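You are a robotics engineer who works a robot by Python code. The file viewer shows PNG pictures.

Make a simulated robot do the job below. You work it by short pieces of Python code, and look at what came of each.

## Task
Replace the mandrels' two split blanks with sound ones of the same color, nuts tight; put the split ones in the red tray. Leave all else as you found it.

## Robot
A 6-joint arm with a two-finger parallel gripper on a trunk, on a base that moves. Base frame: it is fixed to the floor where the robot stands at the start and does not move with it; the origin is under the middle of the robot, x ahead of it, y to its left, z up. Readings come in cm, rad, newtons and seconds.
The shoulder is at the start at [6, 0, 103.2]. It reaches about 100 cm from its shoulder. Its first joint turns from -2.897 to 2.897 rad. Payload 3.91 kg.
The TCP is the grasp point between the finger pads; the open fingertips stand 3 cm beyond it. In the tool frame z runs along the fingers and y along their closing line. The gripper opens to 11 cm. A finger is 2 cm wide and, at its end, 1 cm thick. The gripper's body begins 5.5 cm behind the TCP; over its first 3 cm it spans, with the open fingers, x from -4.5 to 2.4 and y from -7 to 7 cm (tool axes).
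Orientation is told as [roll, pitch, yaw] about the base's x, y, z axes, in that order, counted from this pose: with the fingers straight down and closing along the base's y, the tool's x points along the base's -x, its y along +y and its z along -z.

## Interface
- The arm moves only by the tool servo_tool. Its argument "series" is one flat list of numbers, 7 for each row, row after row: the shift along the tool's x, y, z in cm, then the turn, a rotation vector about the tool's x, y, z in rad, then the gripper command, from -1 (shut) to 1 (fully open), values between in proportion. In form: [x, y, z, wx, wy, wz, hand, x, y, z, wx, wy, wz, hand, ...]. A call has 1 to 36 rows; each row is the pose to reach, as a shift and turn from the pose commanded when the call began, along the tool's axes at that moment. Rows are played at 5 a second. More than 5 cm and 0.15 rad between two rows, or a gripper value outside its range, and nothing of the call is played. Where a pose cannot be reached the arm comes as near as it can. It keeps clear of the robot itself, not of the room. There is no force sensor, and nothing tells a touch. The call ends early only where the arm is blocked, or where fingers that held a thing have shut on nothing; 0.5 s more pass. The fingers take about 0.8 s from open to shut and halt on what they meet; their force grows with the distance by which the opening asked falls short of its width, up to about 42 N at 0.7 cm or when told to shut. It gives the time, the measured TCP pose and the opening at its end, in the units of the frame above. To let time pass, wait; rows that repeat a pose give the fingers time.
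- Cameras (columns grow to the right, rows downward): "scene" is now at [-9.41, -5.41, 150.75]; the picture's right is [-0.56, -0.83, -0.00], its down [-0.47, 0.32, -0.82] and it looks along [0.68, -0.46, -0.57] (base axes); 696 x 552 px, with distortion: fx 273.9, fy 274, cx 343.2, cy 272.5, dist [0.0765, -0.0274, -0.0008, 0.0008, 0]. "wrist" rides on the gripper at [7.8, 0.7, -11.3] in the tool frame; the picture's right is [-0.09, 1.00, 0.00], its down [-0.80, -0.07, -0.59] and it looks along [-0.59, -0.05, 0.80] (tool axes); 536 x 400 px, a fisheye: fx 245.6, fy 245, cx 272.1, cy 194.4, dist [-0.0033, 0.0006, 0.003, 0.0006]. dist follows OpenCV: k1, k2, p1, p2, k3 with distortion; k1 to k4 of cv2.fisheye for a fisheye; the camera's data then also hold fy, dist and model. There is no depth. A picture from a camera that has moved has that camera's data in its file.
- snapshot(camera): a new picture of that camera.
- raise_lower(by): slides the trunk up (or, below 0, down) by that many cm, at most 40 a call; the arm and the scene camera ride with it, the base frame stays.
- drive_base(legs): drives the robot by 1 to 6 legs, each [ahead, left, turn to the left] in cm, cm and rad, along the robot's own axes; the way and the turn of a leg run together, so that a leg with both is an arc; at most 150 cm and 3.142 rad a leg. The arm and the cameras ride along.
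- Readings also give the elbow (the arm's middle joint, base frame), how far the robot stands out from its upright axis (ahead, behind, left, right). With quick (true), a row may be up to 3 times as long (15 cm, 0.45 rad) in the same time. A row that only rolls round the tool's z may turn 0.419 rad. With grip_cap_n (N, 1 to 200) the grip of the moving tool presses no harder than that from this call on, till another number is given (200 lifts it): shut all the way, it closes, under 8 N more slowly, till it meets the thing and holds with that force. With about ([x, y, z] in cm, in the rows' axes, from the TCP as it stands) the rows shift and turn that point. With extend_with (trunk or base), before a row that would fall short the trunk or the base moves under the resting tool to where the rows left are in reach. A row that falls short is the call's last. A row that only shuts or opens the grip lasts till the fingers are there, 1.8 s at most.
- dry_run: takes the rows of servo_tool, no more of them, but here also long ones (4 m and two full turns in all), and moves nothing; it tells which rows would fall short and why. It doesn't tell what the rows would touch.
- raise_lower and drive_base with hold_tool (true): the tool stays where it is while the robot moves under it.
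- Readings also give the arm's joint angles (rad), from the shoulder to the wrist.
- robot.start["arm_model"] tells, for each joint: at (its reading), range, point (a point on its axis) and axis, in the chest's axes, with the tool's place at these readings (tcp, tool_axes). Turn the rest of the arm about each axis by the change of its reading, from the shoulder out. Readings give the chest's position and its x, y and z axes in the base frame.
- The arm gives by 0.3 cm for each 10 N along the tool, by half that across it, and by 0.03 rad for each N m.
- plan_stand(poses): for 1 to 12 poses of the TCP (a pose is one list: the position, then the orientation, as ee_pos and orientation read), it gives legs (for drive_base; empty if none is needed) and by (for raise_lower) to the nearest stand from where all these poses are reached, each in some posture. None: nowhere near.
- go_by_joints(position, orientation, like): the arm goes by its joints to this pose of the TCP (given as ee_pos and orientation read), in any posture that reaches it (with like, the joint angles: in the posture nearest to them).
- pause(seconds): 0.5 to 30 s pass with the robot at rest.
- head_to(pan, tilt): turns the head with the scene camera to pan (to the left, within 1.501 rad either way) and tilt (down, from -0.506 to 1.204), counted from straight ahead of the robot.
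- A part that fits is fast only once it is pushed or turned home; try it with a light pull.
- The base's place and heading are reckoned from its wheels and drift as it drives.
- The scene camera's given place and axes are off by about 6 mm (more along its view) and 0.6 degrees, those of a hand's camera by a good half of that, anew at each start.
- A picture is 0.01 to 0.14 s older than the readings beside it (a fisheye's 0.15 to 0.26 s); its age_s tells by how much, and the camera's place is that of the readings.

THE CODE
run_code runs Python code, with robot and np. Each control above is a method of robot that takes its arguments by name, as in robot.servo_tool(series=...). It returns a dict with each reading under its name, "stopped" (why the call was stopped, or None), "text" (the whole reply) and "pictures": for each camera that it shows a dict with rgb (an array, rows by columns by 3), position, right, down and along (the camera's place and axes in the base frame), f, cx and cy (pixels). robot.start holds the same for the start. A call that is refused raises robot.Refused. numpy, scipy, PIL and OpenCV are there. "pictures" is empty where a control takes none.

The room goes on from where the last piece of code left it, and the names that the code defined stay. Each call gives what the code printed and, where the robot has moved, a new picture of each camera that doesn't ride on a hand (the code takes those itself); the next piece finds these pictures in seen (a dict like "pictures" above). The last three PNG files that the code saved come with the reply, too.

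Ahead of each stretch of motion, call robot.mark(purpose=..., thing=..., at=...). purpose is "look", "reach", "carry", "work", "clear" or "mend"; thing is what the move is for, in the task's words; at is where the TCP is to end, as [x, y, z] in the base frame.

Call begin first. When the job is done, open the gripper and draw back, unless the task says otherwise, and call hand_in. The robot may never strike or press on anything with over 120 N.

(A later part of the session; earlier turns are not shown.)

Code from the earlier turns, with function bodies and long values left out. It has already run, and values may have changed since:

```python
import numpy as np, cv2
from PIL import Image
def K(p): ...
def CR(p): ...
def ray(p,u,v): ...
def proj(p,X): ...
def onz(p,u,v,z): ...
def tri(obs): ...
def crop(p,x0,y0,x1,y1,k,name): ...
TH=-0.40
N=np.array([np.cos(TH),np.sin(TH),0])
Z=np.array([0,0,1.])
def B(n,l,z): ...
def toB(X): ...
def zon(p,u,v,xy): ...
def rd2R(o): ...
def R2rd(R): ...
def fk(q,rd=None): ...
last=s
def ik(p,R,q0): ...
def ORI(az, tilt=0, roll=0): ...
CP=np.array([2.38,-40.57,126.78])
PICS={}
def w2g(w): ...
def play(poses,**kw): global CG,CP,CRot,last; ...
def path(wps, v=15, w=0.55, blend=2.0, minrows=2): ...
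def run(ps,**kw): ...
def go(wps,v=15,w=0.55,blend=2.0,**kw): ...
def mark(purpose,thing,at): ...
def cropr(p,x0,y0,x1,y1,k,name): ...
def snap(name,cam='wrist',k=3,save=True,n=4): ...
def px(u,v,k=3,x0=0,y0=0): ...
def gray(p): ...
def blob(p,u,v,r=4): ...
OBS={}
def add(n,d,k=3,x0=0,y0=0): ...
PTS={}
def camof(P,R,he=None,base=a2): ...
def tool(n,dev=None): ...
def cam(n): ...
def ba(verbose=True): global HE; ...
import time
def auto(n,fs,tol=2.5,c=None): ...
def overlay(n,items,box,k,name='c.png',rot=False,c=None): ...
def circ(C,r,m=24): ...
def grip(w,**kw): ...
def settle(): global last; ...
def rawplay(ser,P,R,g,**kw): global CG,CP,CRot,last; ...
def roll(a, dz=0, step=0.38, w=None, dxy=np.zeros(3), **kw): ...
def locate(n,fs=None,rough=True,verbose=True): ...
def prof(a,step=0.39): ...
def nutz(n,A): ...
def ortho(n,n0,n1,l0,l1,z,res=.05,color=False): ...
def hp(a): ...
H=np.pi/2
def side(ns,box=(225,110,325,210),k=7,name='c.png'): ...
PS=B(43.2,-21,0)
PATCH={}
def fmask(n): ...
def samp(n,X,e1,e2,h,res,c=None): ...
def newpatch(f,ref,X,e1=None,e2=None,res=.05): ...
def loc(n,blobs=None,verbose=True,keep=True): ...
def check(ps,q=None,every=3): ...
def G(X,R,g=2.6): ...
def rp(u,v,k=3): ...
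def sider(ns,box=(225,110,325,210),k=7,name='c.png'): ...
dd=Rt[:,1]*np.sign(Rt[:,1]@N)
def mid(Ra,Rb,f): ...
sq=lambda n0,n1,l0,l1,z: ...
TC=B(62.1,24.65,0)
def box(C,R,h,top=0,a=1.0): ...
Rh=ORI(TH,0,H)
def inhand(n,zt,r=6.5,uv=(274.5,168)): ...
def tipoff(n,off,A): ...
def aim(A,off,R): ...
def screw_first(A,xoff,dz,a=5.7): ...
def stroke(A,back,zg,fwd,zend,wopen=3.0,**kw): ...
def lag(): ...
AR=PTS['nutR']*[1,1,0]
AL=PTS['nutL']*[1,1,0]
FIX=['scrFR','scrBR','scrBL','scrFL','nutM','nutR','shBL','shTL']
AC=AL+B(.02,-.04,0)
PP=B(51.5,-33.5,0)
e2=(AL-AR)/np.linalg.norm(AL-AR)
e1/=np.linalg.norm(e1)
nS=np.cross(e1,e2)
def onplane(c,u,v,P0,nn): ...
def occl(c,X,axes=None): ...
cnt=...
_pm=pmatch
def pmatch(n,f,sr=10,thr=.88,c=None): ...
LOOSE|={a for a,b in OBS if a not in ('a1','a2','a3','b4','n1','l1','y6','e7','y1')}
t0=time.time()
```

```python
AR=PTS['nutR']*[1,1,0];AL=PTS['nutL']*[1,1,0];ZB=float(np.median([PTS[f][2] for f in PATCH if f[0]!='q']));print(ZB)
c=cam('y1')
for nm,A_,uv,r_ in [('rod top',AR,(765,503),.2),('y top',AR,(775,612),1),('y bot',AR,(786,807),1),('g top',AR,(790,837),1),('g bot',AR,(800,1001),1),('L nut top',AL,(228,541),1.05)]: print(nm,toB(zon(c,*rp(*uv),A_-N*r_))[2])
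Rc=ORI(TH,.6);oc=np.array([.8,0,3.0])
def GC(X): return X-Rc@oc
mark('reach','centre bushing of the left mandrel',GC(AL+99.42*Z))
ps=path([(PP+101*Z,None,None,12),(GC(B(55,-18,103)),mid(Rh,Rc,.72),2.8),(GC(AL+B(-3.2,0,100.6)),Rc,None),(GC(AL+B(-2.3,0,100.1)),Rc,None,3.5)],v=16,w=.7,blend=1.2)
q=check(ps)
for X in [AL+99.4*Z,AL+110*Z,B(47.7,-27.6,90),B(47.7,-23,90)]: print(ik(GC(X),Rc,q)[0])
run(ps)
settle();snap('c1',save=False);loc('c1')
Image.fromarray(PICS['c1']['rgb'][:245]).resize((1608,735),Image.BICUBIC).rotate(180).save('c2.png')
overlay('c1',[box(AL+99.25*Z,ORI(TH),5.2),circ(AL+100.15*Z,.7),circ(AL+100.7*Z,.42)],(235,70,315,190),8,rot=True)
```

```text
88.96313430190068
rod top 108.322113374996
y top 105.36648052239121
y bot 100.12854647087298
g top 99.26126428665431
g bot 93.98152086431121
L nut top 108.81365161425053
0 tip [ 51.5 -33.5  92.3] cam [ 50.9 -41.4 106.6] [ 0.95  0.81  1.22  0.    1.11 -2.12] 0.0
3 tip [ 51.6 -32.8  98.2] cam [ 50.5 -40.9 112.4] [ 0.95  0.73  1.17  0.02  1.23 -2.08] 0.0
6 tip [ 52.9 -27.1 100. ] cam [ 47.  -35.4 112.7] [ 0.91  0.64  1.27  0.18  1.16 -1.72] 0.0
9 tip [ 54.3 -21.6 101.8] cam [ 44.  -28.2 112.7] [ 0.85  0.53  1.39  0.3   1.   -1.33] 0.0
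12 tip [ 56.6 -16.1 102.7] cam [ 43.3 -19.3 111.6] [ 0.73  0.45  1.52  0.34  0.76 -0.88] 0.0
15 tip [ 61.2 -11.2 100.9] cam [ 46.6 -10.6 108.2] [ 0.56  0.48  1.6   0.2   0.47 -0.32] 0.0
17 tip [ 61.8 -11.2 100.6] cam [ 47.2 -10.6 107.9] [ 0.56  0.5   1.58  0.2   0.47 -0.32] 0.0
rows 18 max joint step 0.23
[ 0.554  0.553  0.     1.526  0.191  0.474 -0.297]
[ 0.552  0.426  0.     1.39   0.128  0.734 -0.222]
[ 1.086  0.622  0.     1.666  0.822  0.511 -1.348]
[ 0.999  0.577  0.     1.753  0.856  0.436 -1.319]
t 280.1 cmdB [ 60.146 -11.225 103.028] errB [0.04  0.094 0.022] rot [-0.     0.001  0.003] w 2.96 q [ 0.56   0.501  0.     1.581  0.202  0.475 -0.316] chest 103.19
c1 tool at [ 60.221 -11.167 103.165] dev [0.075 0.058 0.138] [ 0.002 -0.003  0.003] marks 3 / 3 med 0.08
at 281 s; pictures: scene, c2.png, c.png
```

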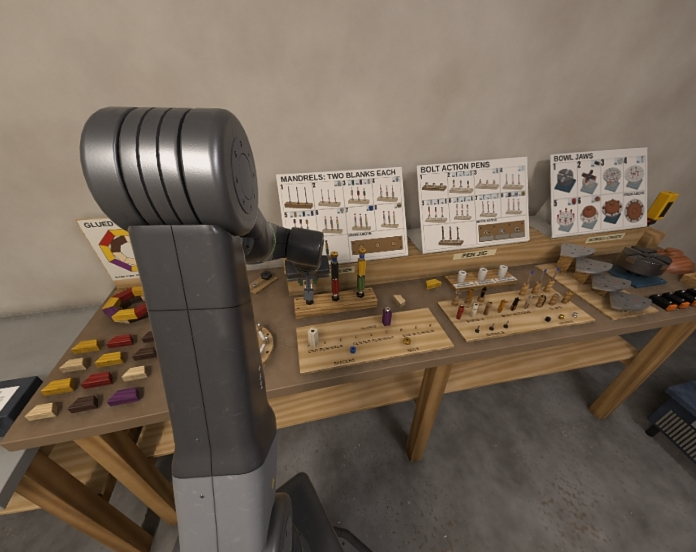

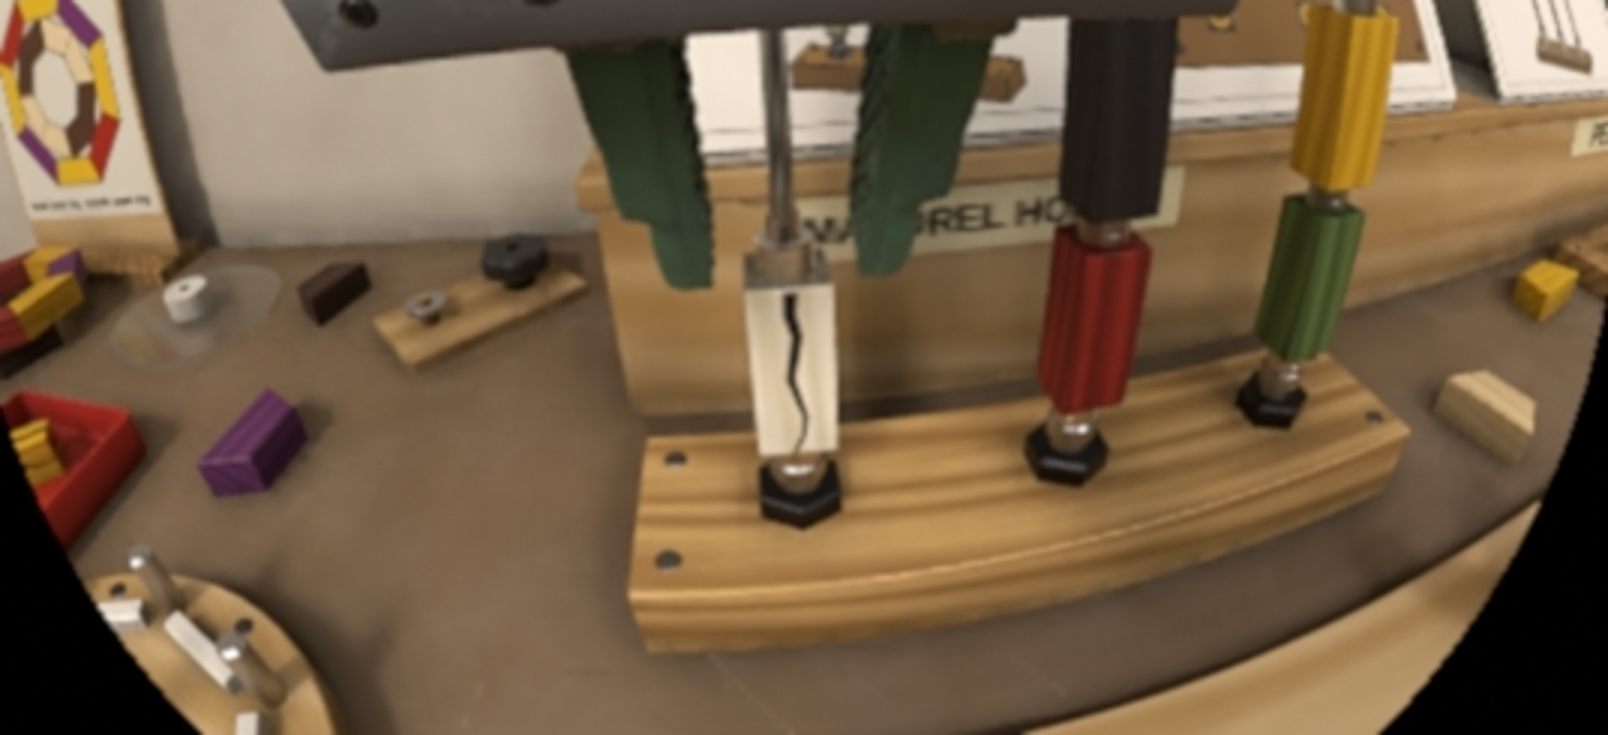

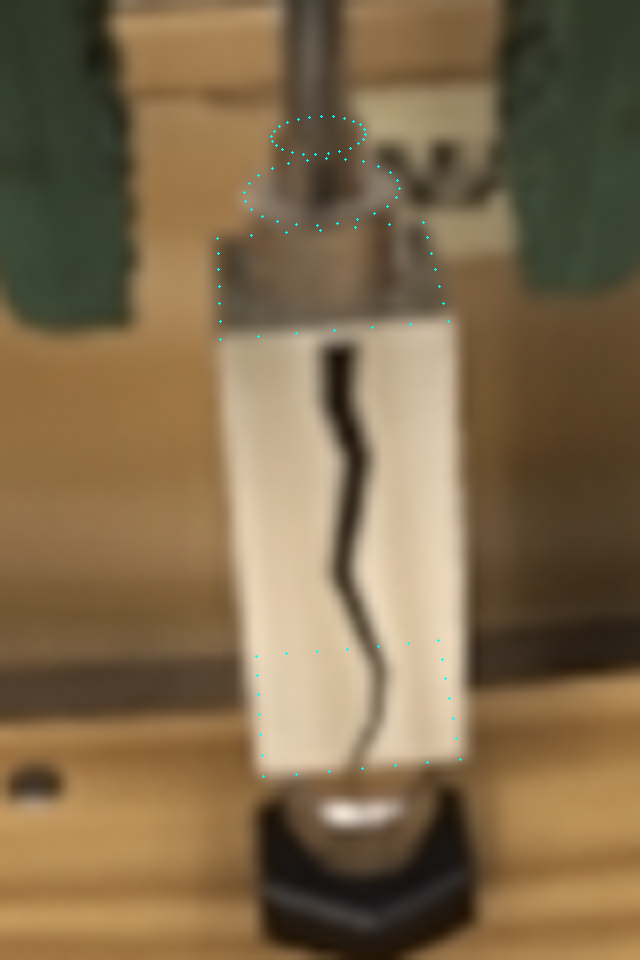

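```python
cor=B(-.04,-.05,0)
go([(GC(AL+B(-.6,0,99.75))+cor,None,2.5),(GC(AL+99.36*Z)+cor,None,None,2)],v=3.5,blend=.3)
snap('c2',save=False);loc('c2');P,R=tool('c2');print('corner',toB(P+R@oc-AL))
assert (P+R@oc)[2]<99.62
grip(0,grip_cap_n=25)
snap('c3',save=False);loc('c3');P,R=tool('c3');print('corner',toB(P+R@oc-AL))
sider(['c2','c3'],(235,110,315,190),8)
```

```text
t 282.2 cmdB [ 62.406 -11.275 102.288] errB [-0.038  0.067  0.082] rot [ 0.     0.003 -0.004] w 2.64 q [ 0.552  0.552  0.     1.531  0.183  0.473 -0.286] chest 103.19
c2 tool at [ 62.421 -11.297 102.397] dev [ 0.015 -0.022  0.109] [ 0.002 -0.002 -0.008] marks 3 / 3 med 0.1
corner [-0.019 -0.075 99.471]
t 283.5 cmdB [ 62.406 -11.275 102.288] errB [0.01  0.055 0.112] rot [ 0.001  0.001 -0.003] w 1.3 q [ 0.553  0.553  0.     1.529  0.187  0.473 -0.29 ] chest 103.19
c3 tool at [ 62.463 -11.261 102.36 ] dev [0.057 0.014 0.072] [ 0.003 -0.003 -0.004] marks 3 / 3 med 0.12
corner [ 0.024 -0.033 99.435]
at 284 s; pictures: scene, c.png
```

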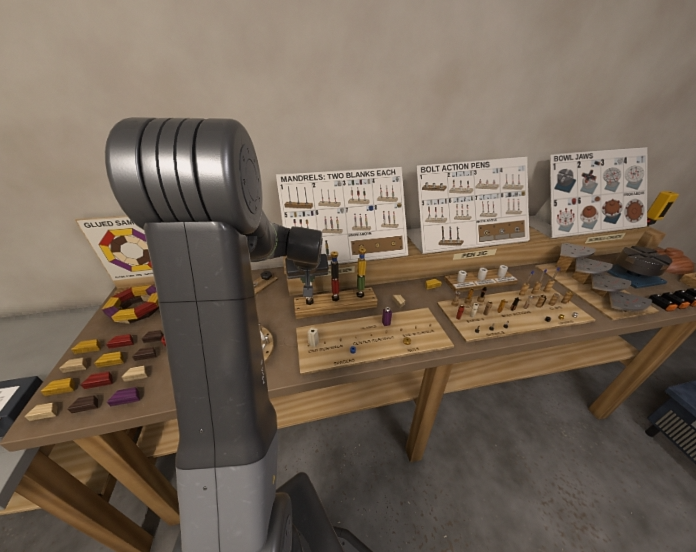

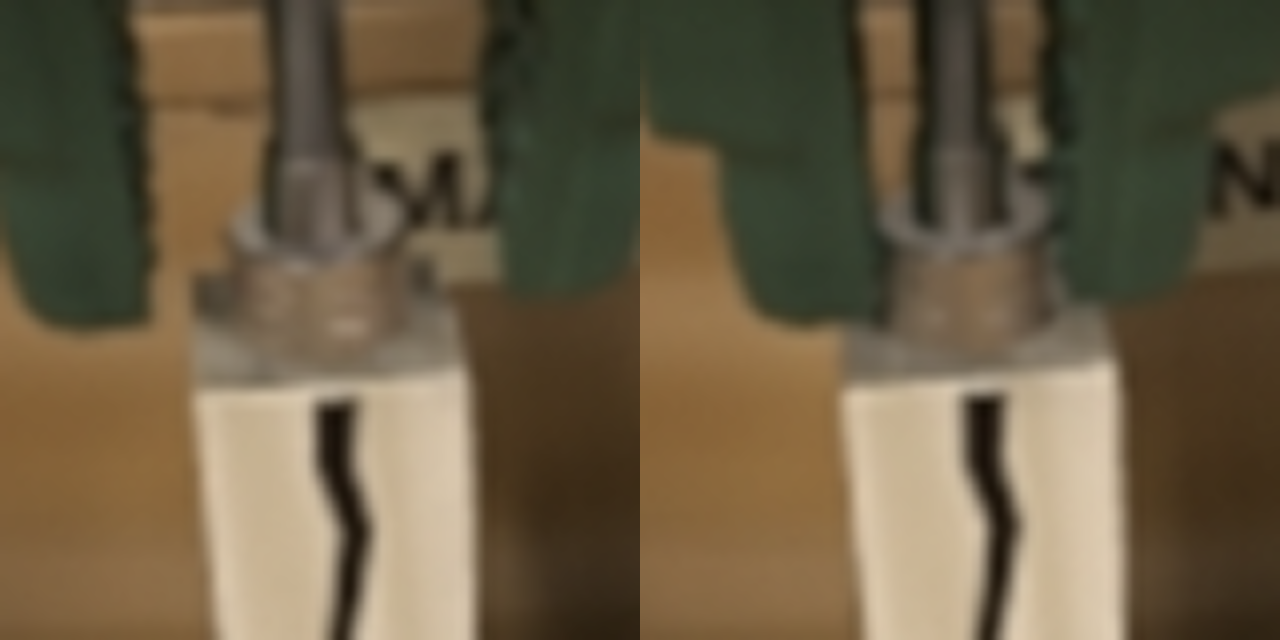

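```python
mark('carry','centre bushing of the left mandrel',GC(B(47.72,-27.6,89.75)))
go([(CP+9.0*Z,None,None)],v=6)
snap('c4',save=False);loc('c4');P,R=tool('c4');print('corner',toB(P+R@oc-AL))
sider(['c3','c4'],(235,110,315,190),8)
for n,pts in [('s5',[('p5',px(562,217),px(570,212)),('p4',px(607,430),px(615,415))]),('n9',[('p9',px(297,152,6,170,40),px(311,141,6,170,40)),('p8',px(209,597,6,170,40),px(224,566,6,170,40)),('p7',px(158,943,6,170,40),px(173,905,6,170,40))])]:
    for nm,t_,b_ in pts: print(nm,toB(onz(cam(n),*t_,ZB+.78)),toB(onz(cam(n),*b_,ZB)))
Image.fromarray(np.hstack([ortho(n,46.72,48.72,-28.6,-26.6,ZB+.78,.008,True)[:250,:250] for n in ['s5','s6','l8','l9','y4']])).save('c2.png')
```

```text
t 285.8 cmdB [ 62.406 -11.275 111.288] errB [0.006 0.194 0.062] rot [ 0.004  0.003 -0.   ] w 1.29 q [ 0.555  0.442  0.     1.414  0.14   0.7   -0.23 ] chest 103.19
c4 tool at [ 62.434 -11.238 111.198] dev [ 0.028  0.036 -0.09 ] [ 0.003  0.001 -0.002] marks 10 / 10 med 0.18
corner [ -0.016  -0.006 108.268]
p5 [ 47.69  -27.519  89.743] [ 47.778 -27.52   88.963]
p4 [ 47.708 -22.911  89.743] [ 47.719 -22.919  88.963]
p9 [ 47.904 -45.931  89.743] [ 47.93  -45.941  88.963]
p8 [ 47.858 -41.335  89.743] [ 47.886 -41.342  88.963]
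p7 [ 47.844 -36.751  89.743] [ 47.846 -36.742  88.963]
at 286 s; pictures: scene, c.png, c2.png
```

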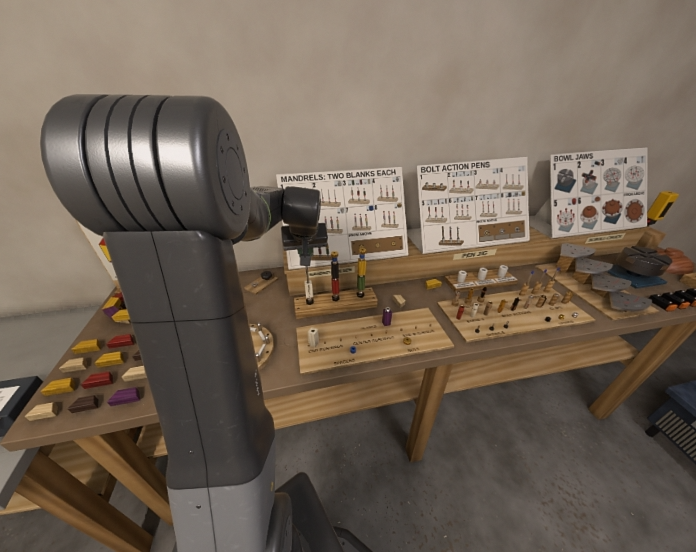

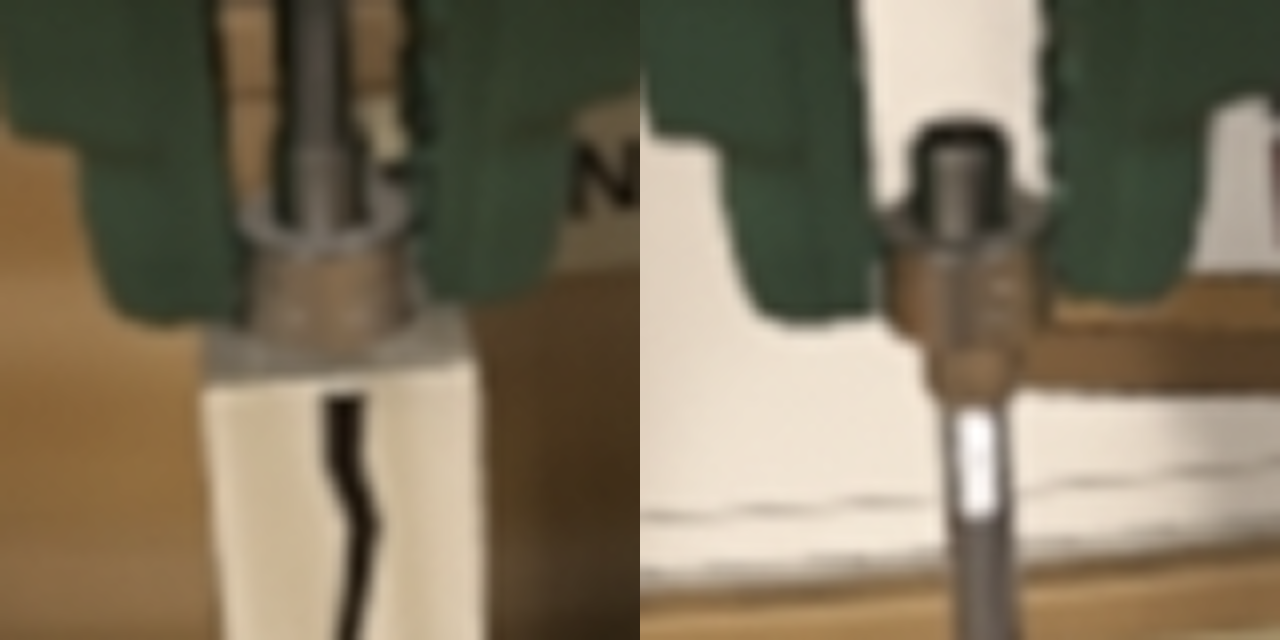

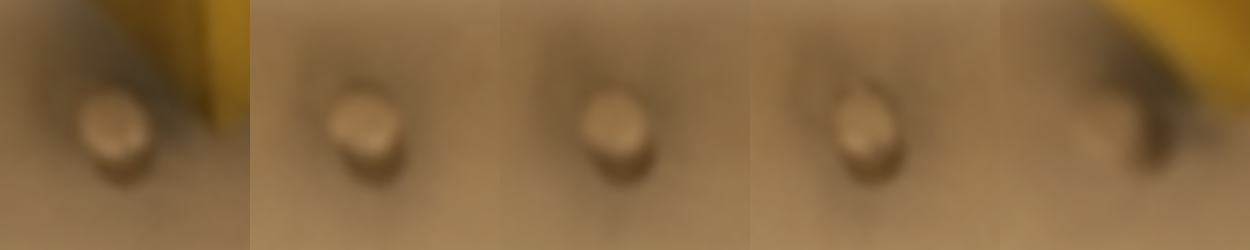

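```python
P5=B(47.76,-27.52,0)
go([(CP+2.6*Z,None,None,6),(GC(B(56,-18,108.5)),None,None),(GC(P5+B(0,.8,97)),None,None),(GC(P5+92.3*Z),None,None,12),(GC(P5+90.95*Z),None,None,3.5)],v=18,blend=1.2)
settle();snap('c5',save=False);loc('c5');P,R=tool('c5');print('corner',toB(P+R@oc-P5))
X=P+R@oc
overlay('c5',[circ(P5+(ZB+.78)*Z,.225,12),circ(P5+ZB*Z,.225,12),circ(X-.18*Z,.7),circ(X-.76*Z,.42),circ(X+1.3*Z,.42)],(240,100,310,190),10,rot=True)
Image.fromarray(PICS['c5']['rgb'][:245]).resize((1608,735),Image.BICUBIC).rotate(180).save('c2.png')
```

```text
t 289.9 cmdB [ 46.726 -27.52   93.878] errB [0.05  0.058 0.052] rot [ 0.002  0.001 -0.003] w 1.29 q [ 1.077  0.602  0.     1.667  0.791  0.518 -1.302] chest 103.23
c5 tool at [ 46.863 -27.49   93.84 ] dev [ 0.137  0.03  -0.038] [-0.001 -0.001 -0.004] marks 21 / 22 med 0.22
corner [ 0.14   0.024 90.913]
at 290 s; pictures: scene, c.png, c2.png
```

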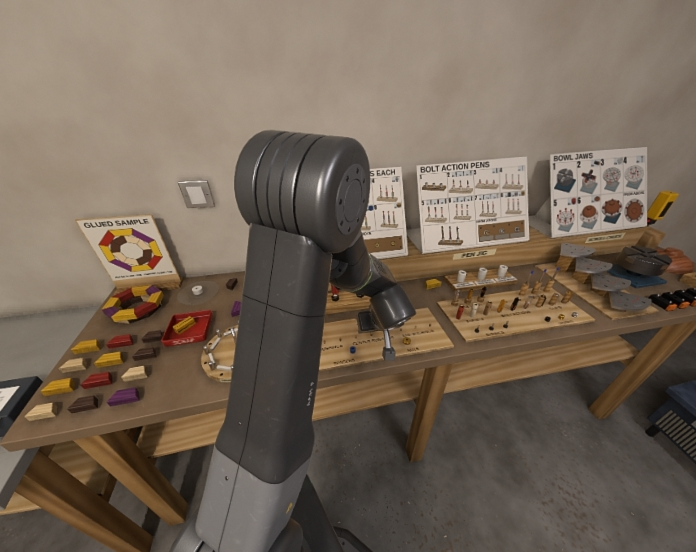

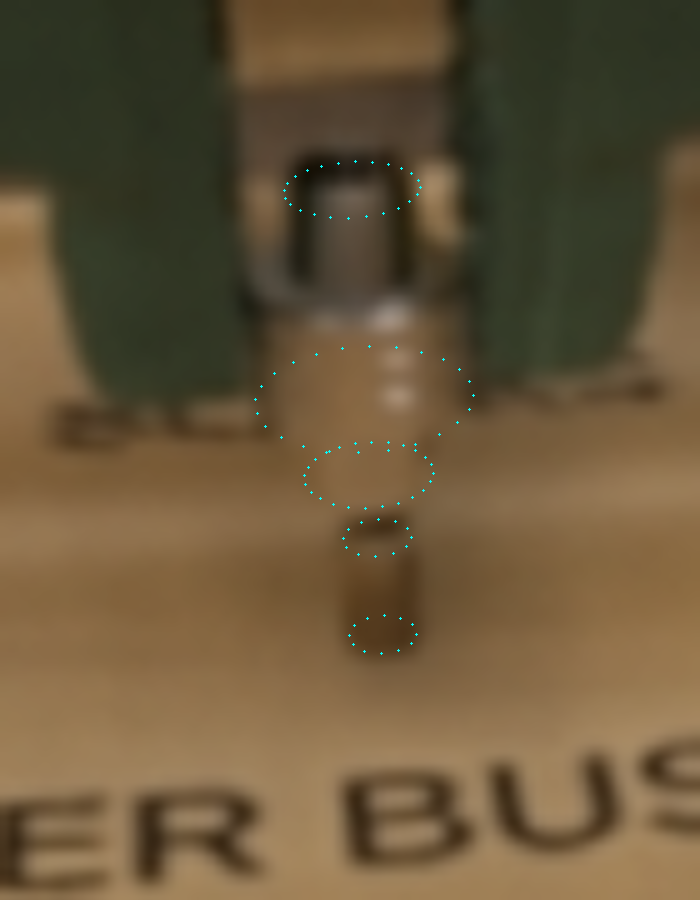

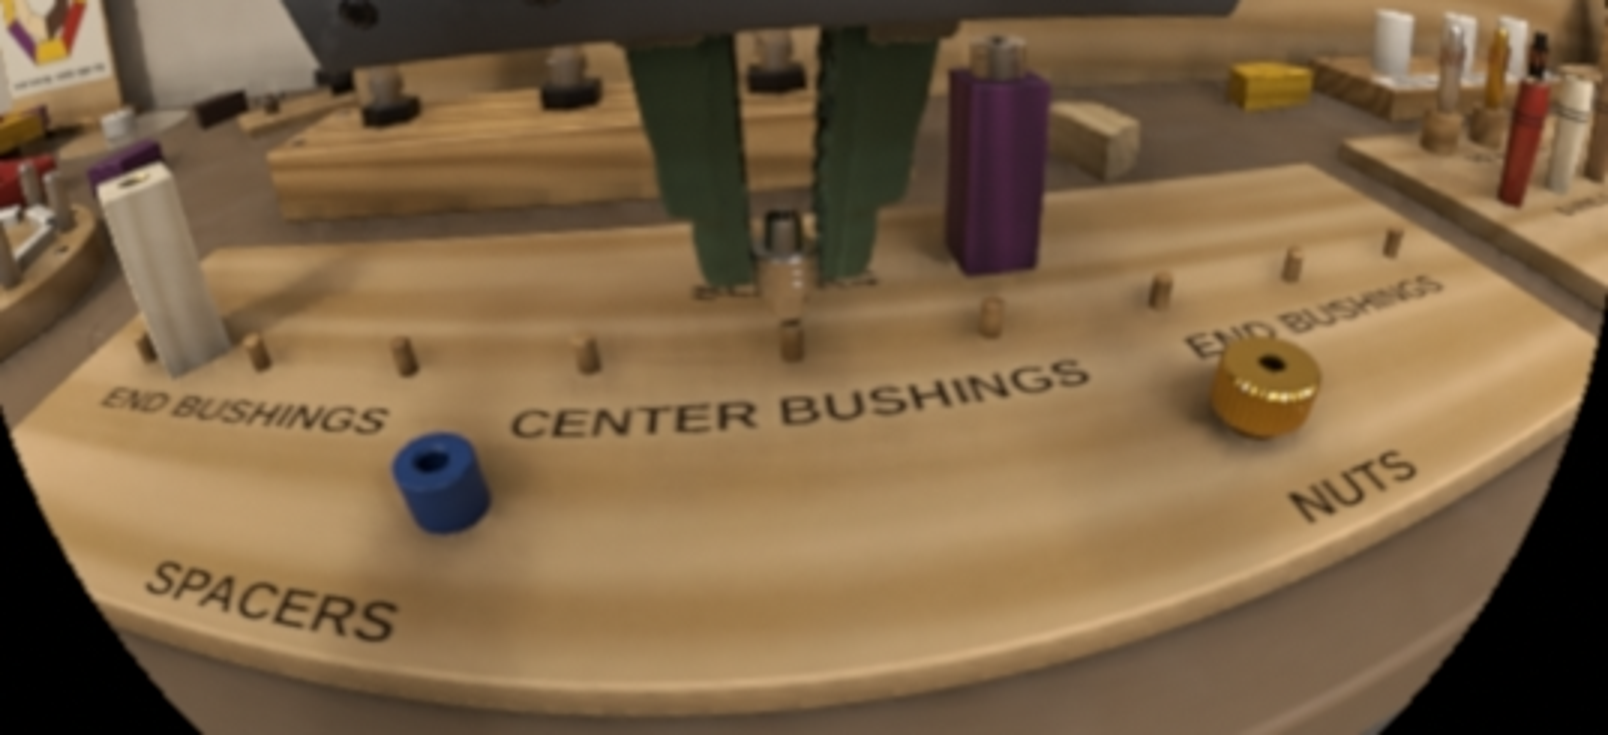

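```python
cor5=B(-.13,-.03,0)
go([(GC(P5+90.65*Z)+cor5,None,None,1.2),(GC(P5+89.78*Z)+cor5,None,None)],v=2,blend=.1)
snap('c6',save=False);loc('c6');P,R=tool('c6');print('corner',toB(P+R@oc-P5))
sider(['c5','c6'],(235,110,315,190),8)
```

```text
t 291.9 cmdB [ 46.596 -27.55   92.708] errB [-0.097  0.025 -0.018] rot [ 0.001  0.001 -0.005] w 1.29 q [ 1.084  0.625  0.     1.672  0.831  0.501 -1.353] chest 103.24
c6 tool at [ 46.69  -27.521  92.778] dev [0.094 0.029 0.071] [-0.    -0.001 -0.004] marks 19 / 19 med 0.3
corner [-0.034 -0.006 89.851]
at 292 s; pictures: scene, c.png
```

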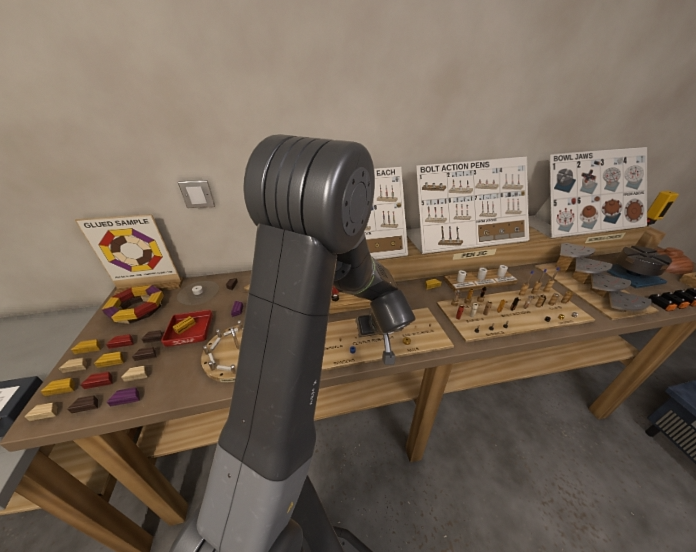

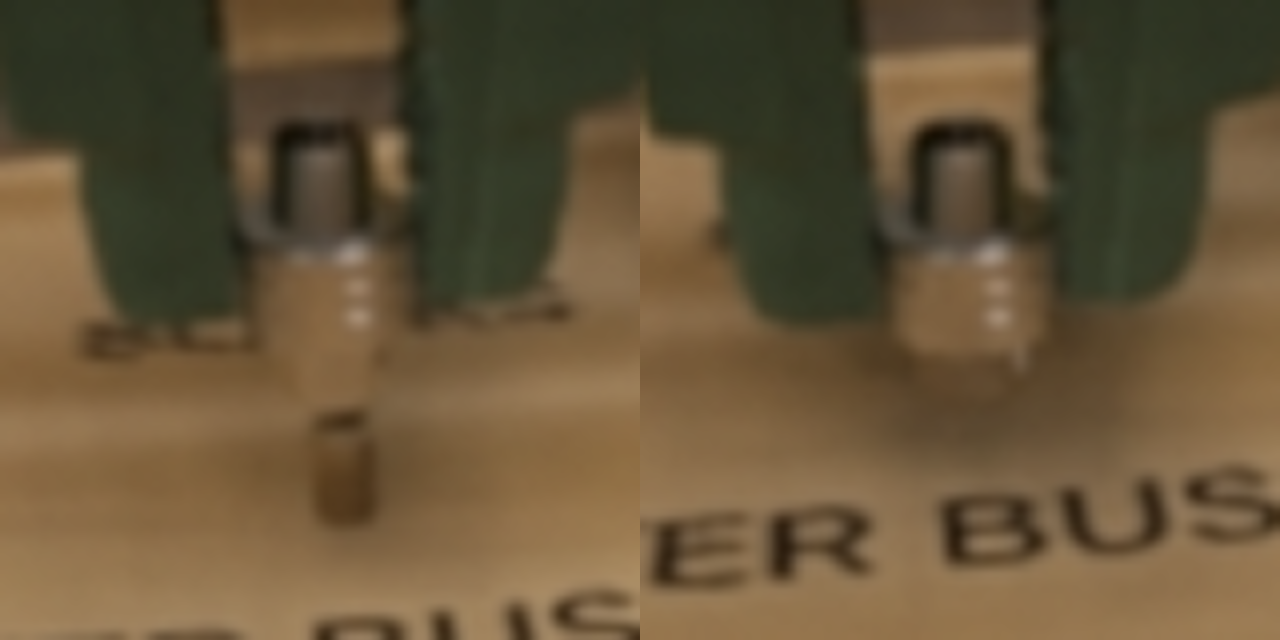

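```python
mark('clear','centre bushing of the left mandrel',CP)
grip(2.6,grip_cap_n=200)
snap('c7',save=False);loc('c7');sider(['c6','c7'],(235,110,315,190),7)
Rw=ORI(TH,.75)
ps=path([(CP+B(-.7,0,5),None,None,10),(G(B(53,-19,99.5),ORI(TH,.68)),ORI(TH,.68),3.6),(G(AL+B(-4,0,98.5),Rw),Rw,None),(G(AL+97.3*Z,Rw),Rw,None,6)],v=15,blend=1.2)
q=check(ps,every=2)
for z in (99,101,104,108,113): print(ik(G(AL+z*Z,Rw),Rw,q)[0])
```

```text
t 292.9 cmdB [ 46.596 -27.55   92.708] errB [-0.076  0.001 -0.068] rot [-0.001 -0.004  0.002] w 2.61 q [ 1.086  0.627  0.     1.67   0.834  0.506 -1.363] chest 103.23
c7 tool at [ 46.692 -27.512  92.64 ] dev [ 0.096  0.038 -0.068] [-0.002 -0.002  0.002] marks 20 / 20 med 0.24
0 tip [ 48.2 -27.6  90.7] cam [ 33.6 -27.   98.1] [ 1.09  0.62  1.67  0.82  0.51 -1.35] 0.0
2 tip [ 47.7 -27.6  94.2] cam [ 33.1 -27.  101.5] [ 1.09  0.54  1.67  0.73  0.57 -1.24] 0.0
4 tip [ 49.9 -24.1  96.8] cam [ 35.1 -23.5 103.7] [ 0.99  0.48  1.69  0.7   0.54 -1.13] 0.0
6 tip [ 53.  -19.3  99. ] cam [ 37.9 -18.7 105.2] [ 0.85  0.43  1.71  0.67  0.46 -0.98] 0.0
8 tip [ 56.8 -14.7  98.6] cam [ 41.5 -14.1 104.2] [ 0.71  0.46  1.71  0.65  0.34 -0.86] 0.0
10 tip [ 60.3 -11.2  98. ] cam [ 44.8 -10.6 103.1] [ 0.61  0.51  1.69  0.6   0.25 -0.73] 0.0
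12 tip [ 62.6 -11.2  97.4] cam [ 47.1 -10.6 102.4] [ 0.59  0.56  1.63  0.56  0.25 -0.69] 0.0
14 tip [ 63.8 -11.2  97. ] cam [ 48.2 -10.6 102.1] [ 0.59  0.58  1.61  0.55  0.25 -0.67] 0.0
rows 15 max joint step 0.08
[ 0.581  0.552  0.     1.604  0.475  0.272 -0.593]
[ 0.577  0.519  0.     1.595  0.407  0.308 -0.52 ]
[ 0.573  0.473  0.     1.575  0.331  0.369 -0.437]
[ 0.57   0.419  0.     1.534  0.263  0.459 -0.361]
[ 0.568  0.363  0.     1.464  0.209  0.581 -0.299]
at 293 s; pictures: scene, c.png
```

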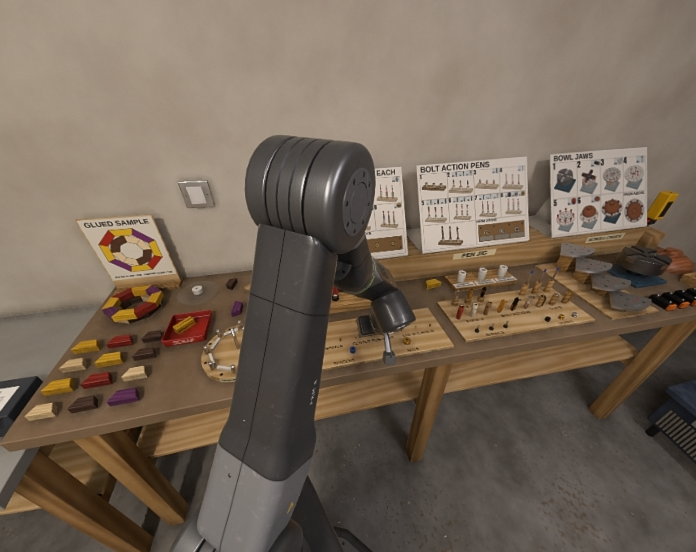

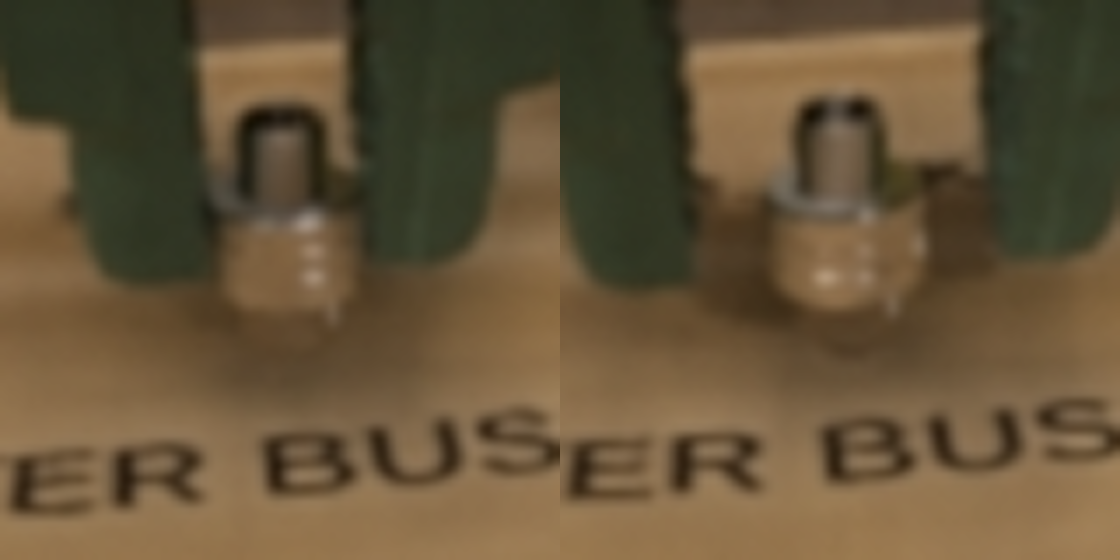

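```python
mark('reach','split white blank',G(AL+97.3*Z,Rw))
run(ps)
grip(0,grip_cap_n=25)
snap('w1',save=False);loc('w1');P,R=tool('w1');print(toB(P+2.6*R[:,2]-AL))
assert 1.95<last['width']<2.15
Rt2=ORI(TH-.785,.75-H);ee=np.cross(dd,Z);ee*=np.sign(ee@N);T2=TC-1.95*dd+.6*ee
mark('carry','split white blank',G(T2+89.4*Z,Rt2))
go([(CP+6.5*Z,None,None)],v=7)
snap('w2',save=False);loc('w2');P,R=tool('w2');print(toB(P+2.6*R[:,2]-AL))
sider(['w1','w2'],(215,10,335,220),5)
```

```text
t 296.8 cmdB [ 61.707 -11.225  99.202] errB [-0.057 -0.058  0.048] rot [0.002 0.001 0.   ] w 3.63 q [ 0.586  0.578  0.     1.609  0.545  0.251 -0.668] chest 103.21
t 298.2 cmdB [ 61.707 -11.225  99.202] errB [-0.089 -0.06   0.068] rot [ 0.004  0.002 -0.001] w 2.05 q [ 0.588  0.576  0.     1.607  0.555  0.253 -0.677] chest 103.21
w1 too few marks ['scrBL', 'scrFL']
[ 0.164  0.056 97.239]
t 300.1 cmdB [ 61.707 -11.225 105.702] errB [-0.108  0.062  0.108] rot [ 0.004 -0.001  0.   ] w 2.04 q [ 0.572  0.471  0.     1.576  0.339  0.37  -0.442] chest 103.21
w2 tool at [ 61.712 -11.293 105.657] dev [ 0.004 -0.068 -0.045] [ 0.001 -0.009 -0.002] marks 5 / 5 med 0.18
[  0.021  -0.07  103.77 ]
at 300 s; pictures: scene, c.png
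```

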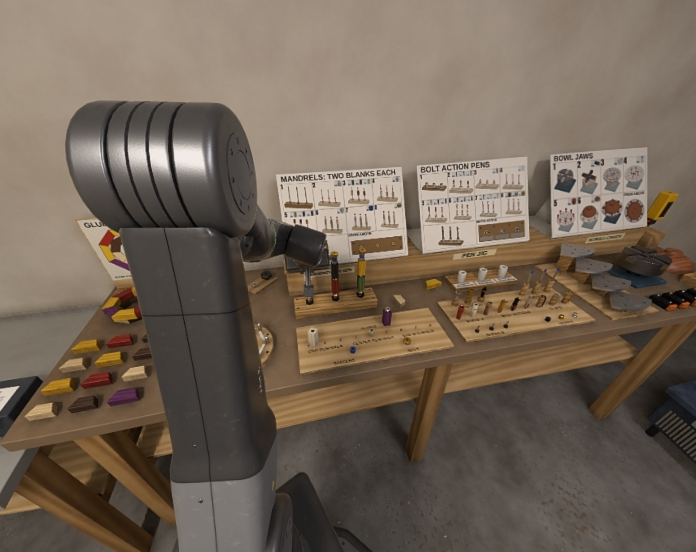

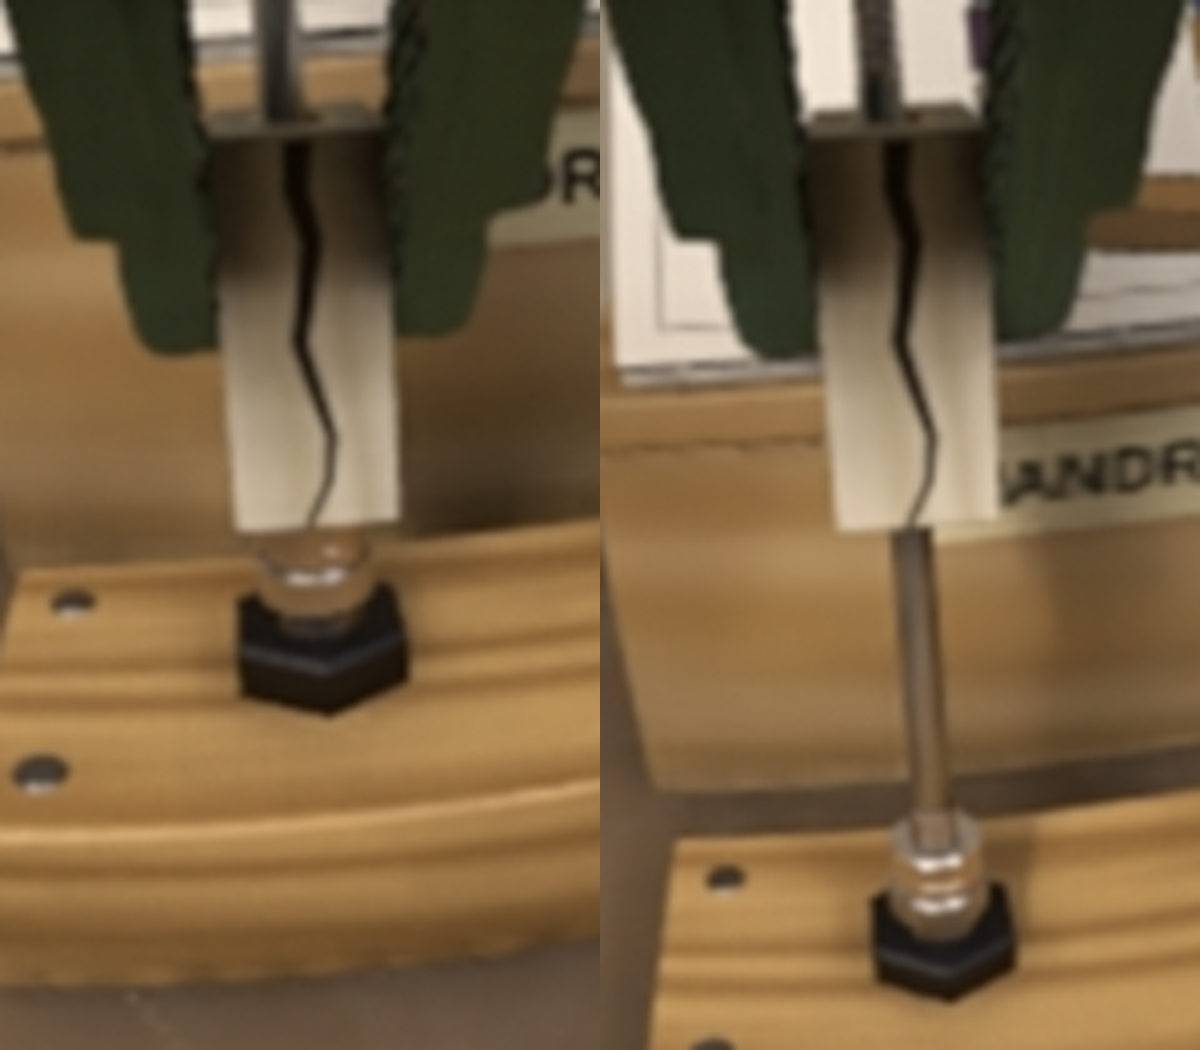

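```python
Rt2=ORI(TH-.785,-.75)
Ra,Rb=mid(Rw,Rt2,.4),mid(Rw,Rt2,.88)
ps=path([(G(AL+113.8*Z,Rw),Rw,None,8),(G(B(60,4,112),Ra),Ra,None),(G(T2+B(-.5,-3,101),Rb),Rb,None),(G(T2+93.5*Z,Rt2),Rt2,None,14)],v=20,w=.65,blend=1.4)
check(ps,every=4);run(ps)
snap('t4',save=False)
fp=np.array([T2+a*ee+b*dd+90.3*Z for a in np.arange(-3.2,2.1,.4) for b in (-1,1)]+[T2+a*ee+b*dd+90.3*Z for a in np.arange(-1,2.6,.4) for b in (-2.5,2.5)])
overlay('t4',[fp],(130,30,420,240),4)
```

```text
0 tip [ 63.8 -11.2 103.9] cam [ 48.2 -10.6 109. ] [ 0.58  0.47  1.57  0.33  0.38 -0.44] 0.0
4 tip [ 63.8 -11.2 109.7] cam [ 48.2 -10.6 114.8] [ 0.57  0.39  1.51  0.24  0.51 -0.34] 0.0
8 tip [ 62.7  -6.7 112.8] cam [ 48.3  -5.4 120.5] [0.47 0.36 1.42 0.06 0.79 0.  ] 0.0
12 tip [ 60.1   4.9 111. ] cam [ 50.6   6.6 124.2] [0.27 0.47 1.21 0.09 1.29 0.44] 0.0
16 tip [ 60.3  15.  103.9] cam [ 57.5  15.2 120. ] [0.2  0.74 0.98 0.33 1.59 0.74] 0.0
20 tip [60.8 22.  95.7] cam [ 63.2  20.1 111.7] [0.18 0.99 0.82 0.58 1.72 0.94] 0.0
22 tip [61.  23.  93.2] cam [ 64.2  20.7 109.1] [0.18 1.05 0.8  0.62 1.72 0.96] 0.0
rows 23 max joint step 0.17
t 305.1 cmdB [62.4   21.594 95.402] errB [-0.12  -0.007  0.188] rot [-0.002  0.002 -0.003] w 2.04 q [0.182 1.047 0.    0.801 0.621 1.721 0.967] chest 103.23
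at 305 s; pictures: scene, c.png
```

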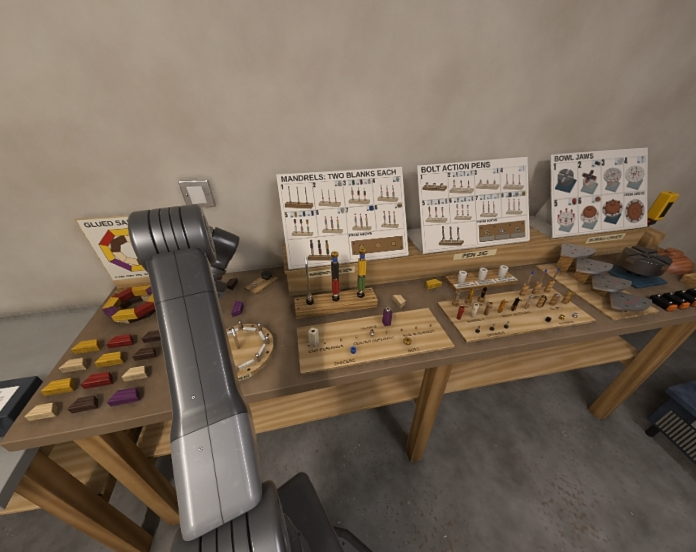

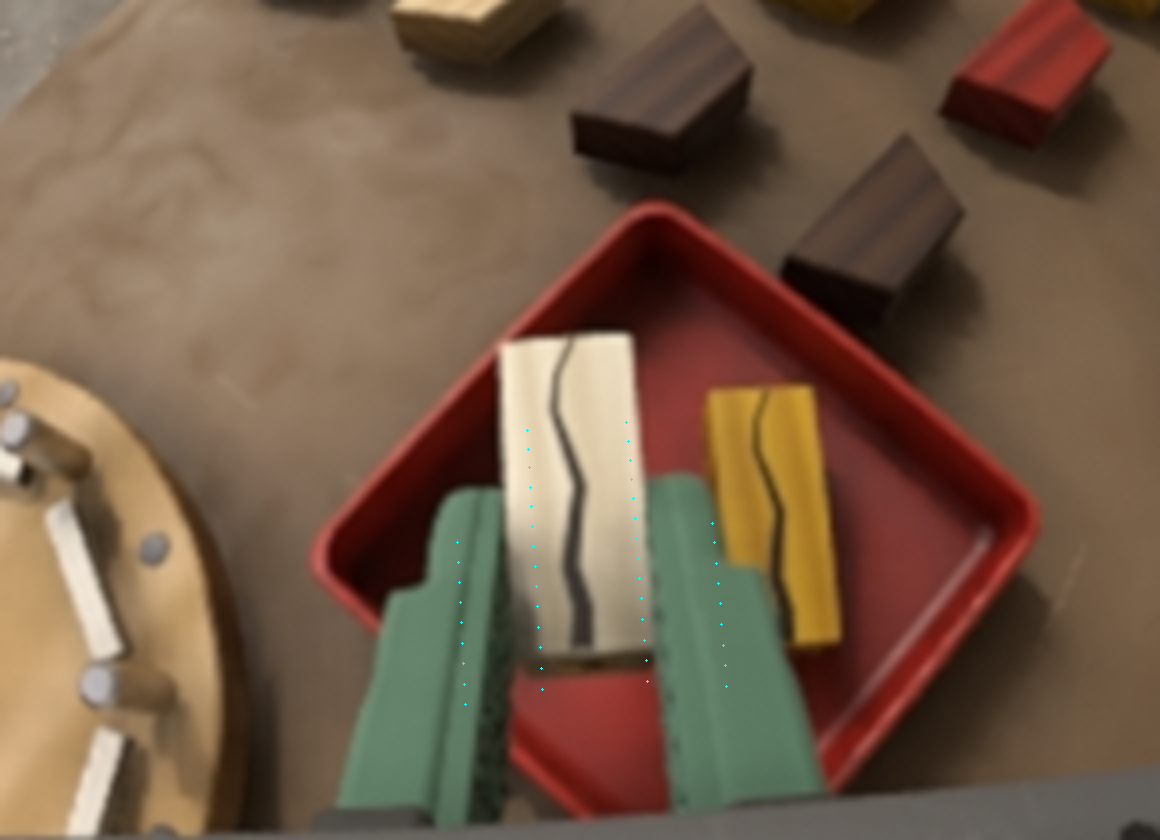

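```python
T2=T2-.85*ee
go([(G(T2+91.2*Z,Rt2),None,None),(G(T2+89.65*Z,Rt2),None,None,3)],v=6,blend=.5)
snap('t5',save=False)
mark('clear','split white blank',CP)
grip(2.6,grip_cap_n=200)
snap('t6',save=False);side(['t5','t6'],(160,50,390,240),3)
PW=PTS['wh']*[1,1,0];Rs=ORI(TH+.916,.75)
Xw=PW+(ZB+3.3)*Z
ps=path([(CP+6*Z,None,None,10),(G(B(55,8,106),mid(Rt2,Rs,.45)),mid(Rt2,Rs,.45),3.8),(G(Xw-7*Rs[:,2]+3*Z,Rs),mid(Rt2,Rs,.93),None),(G(Xw-4.6*Rs[:,2],Rs),Rs,None),(G(Xw-3.6*Rs[:,2],Rs),Rs,None,4)],v=20,w=.65,blend=1.5)
q=check(ps,every=2);print(ik(G(Xw,Rs),Rs,q))
```

```text
t 306.9 cmdB [61.799 22.195 91.552] errB [-0.091 -0.024  0.098] rot [ 0.002  0.002 -0.003] w 2.04 q [0.171 1.089 0.    0.84  0.621 1.651 0.925] chest 103.24
t 307.7 cmdB [61.799 22.195 91.552] errB [-0.086 -0.011  0.118] rot [ 0.002  0.002 -0.003] w 2.63 q [0.171 1.089 0.    0.838 0.621 1.653 0.927] chest 103.23
0 tip [60.4 23.6 89.9] cam [ 63.6  21.3 105.7] [0.17 1.08 0.84 0.62 1.66 0.93] 0.0
2 tip [60.4 23.6 93.3] cam [ 63.6  21.3 109.2] [0.17 1.04 0.82 0.62 1.71 0.96] 0.0
4 tip [59.6 21.6 96.6] cam [ 61.5  19.3 112.7] [0.18 0.95 0.88 0.57 1.7  0.86] 0.0
6 tip [58.1 17.4 99.3] cam [ 57.1  15.  115.5] [0.21 0.81 1.02 0.47 1.61 0.6 ] 0.0
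8 tip [ 56.7  13.2 102.1] cam [ 53.   10.2 117.7] [0.25 0.68 1.14 0.4  1.52 0.35] 0.0
10 tip [ 55.3   9.1 104.9] cam [ 49.1   5.1 119.5] [0.31 0.56 1.25 0.37 1.43 0.09] 0.0
12 tip [ 53.2   3.8 104.5] cam [ 45.   -1.5 117.5] [ 0.42  0.46  1.4   0.37  1.28 -0.26] 0.0
14 tip [ 50.8  -1.8 103. ] cam [ 41.1  -8.8 114.2] [ 0.57  0.4   1.53  0.45  1.15 -0.68] 0.0
16 tip [ 48.4  -7.5 101.6] cam [ 38.  -16.2 110.7] [ 0.77  0.4   1.61  0.58  1.1  -1.16] 0.0
18 tip [ 45.9 -13.  100.2] cam [ 35.4 -23.6 107.1] [ 0.98  0.44  1.62  0.72  1.15 -1.65] 0.0
20 tip [ 46.5 -12.8  95.2] cam [ 36.5 -24.8 100.3] [ 1.03  0.57  1.65  0.87  1.1  -2.04] 0.0
22 tip [ 46.8 -12.4  94.6] cam [ 36.9 -24.3  99.7] [ 1.02  0.58  1.66  0.88  1.08 -2.05] 0.0
rows 23 max joint step 0.25
(array([ 0.969,  0.634,  0.   ,  1.668,  0.933,  1.011, -2.076]), np.float64(1.448463072969758e-14))
at 308 s; pictures: scene, c.png
```

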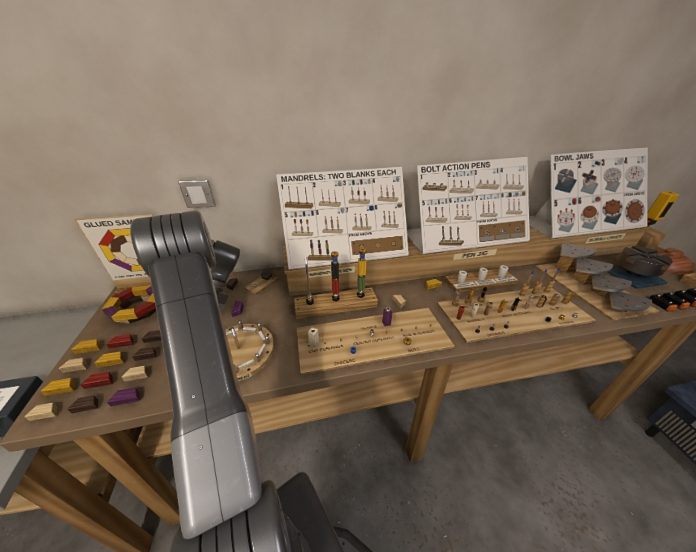

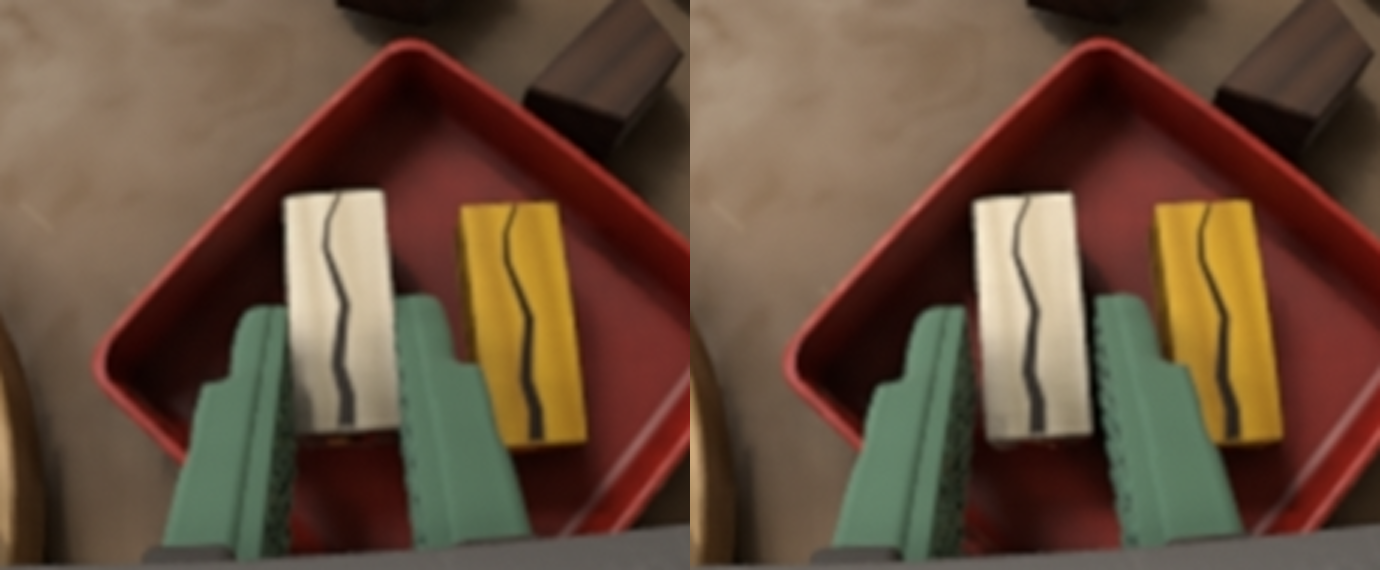

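```python
mark('reach','sound white blank',G(Xw,Rs))
run(ps)
snap('w3',save=False);loc('w3')
overlay('w3',[box(PW+(ZB+5.2)*Z,ORI(TH+.916),5.2)],(225,50,325,190),7,rot=True)
```

```text
t 312.8 cmdB [ 45.566 -13.992  96.8  ] errB [-0.284  0.131 -0.02 ] rot [ 0.003  0.003 -0.001] w 3.84 q [ 1.018  0.574  0.     1.66   0.88   1.08  -2.035] chest 103.19
w3 tool at [ 45.427 -14.015  96.762] dev [-0.139 -0.023 -0.037] [ 0.004 -0.002  0.002] marks 10 / 10 med 0.14
at 313 s; pictures: scene, c.png
```

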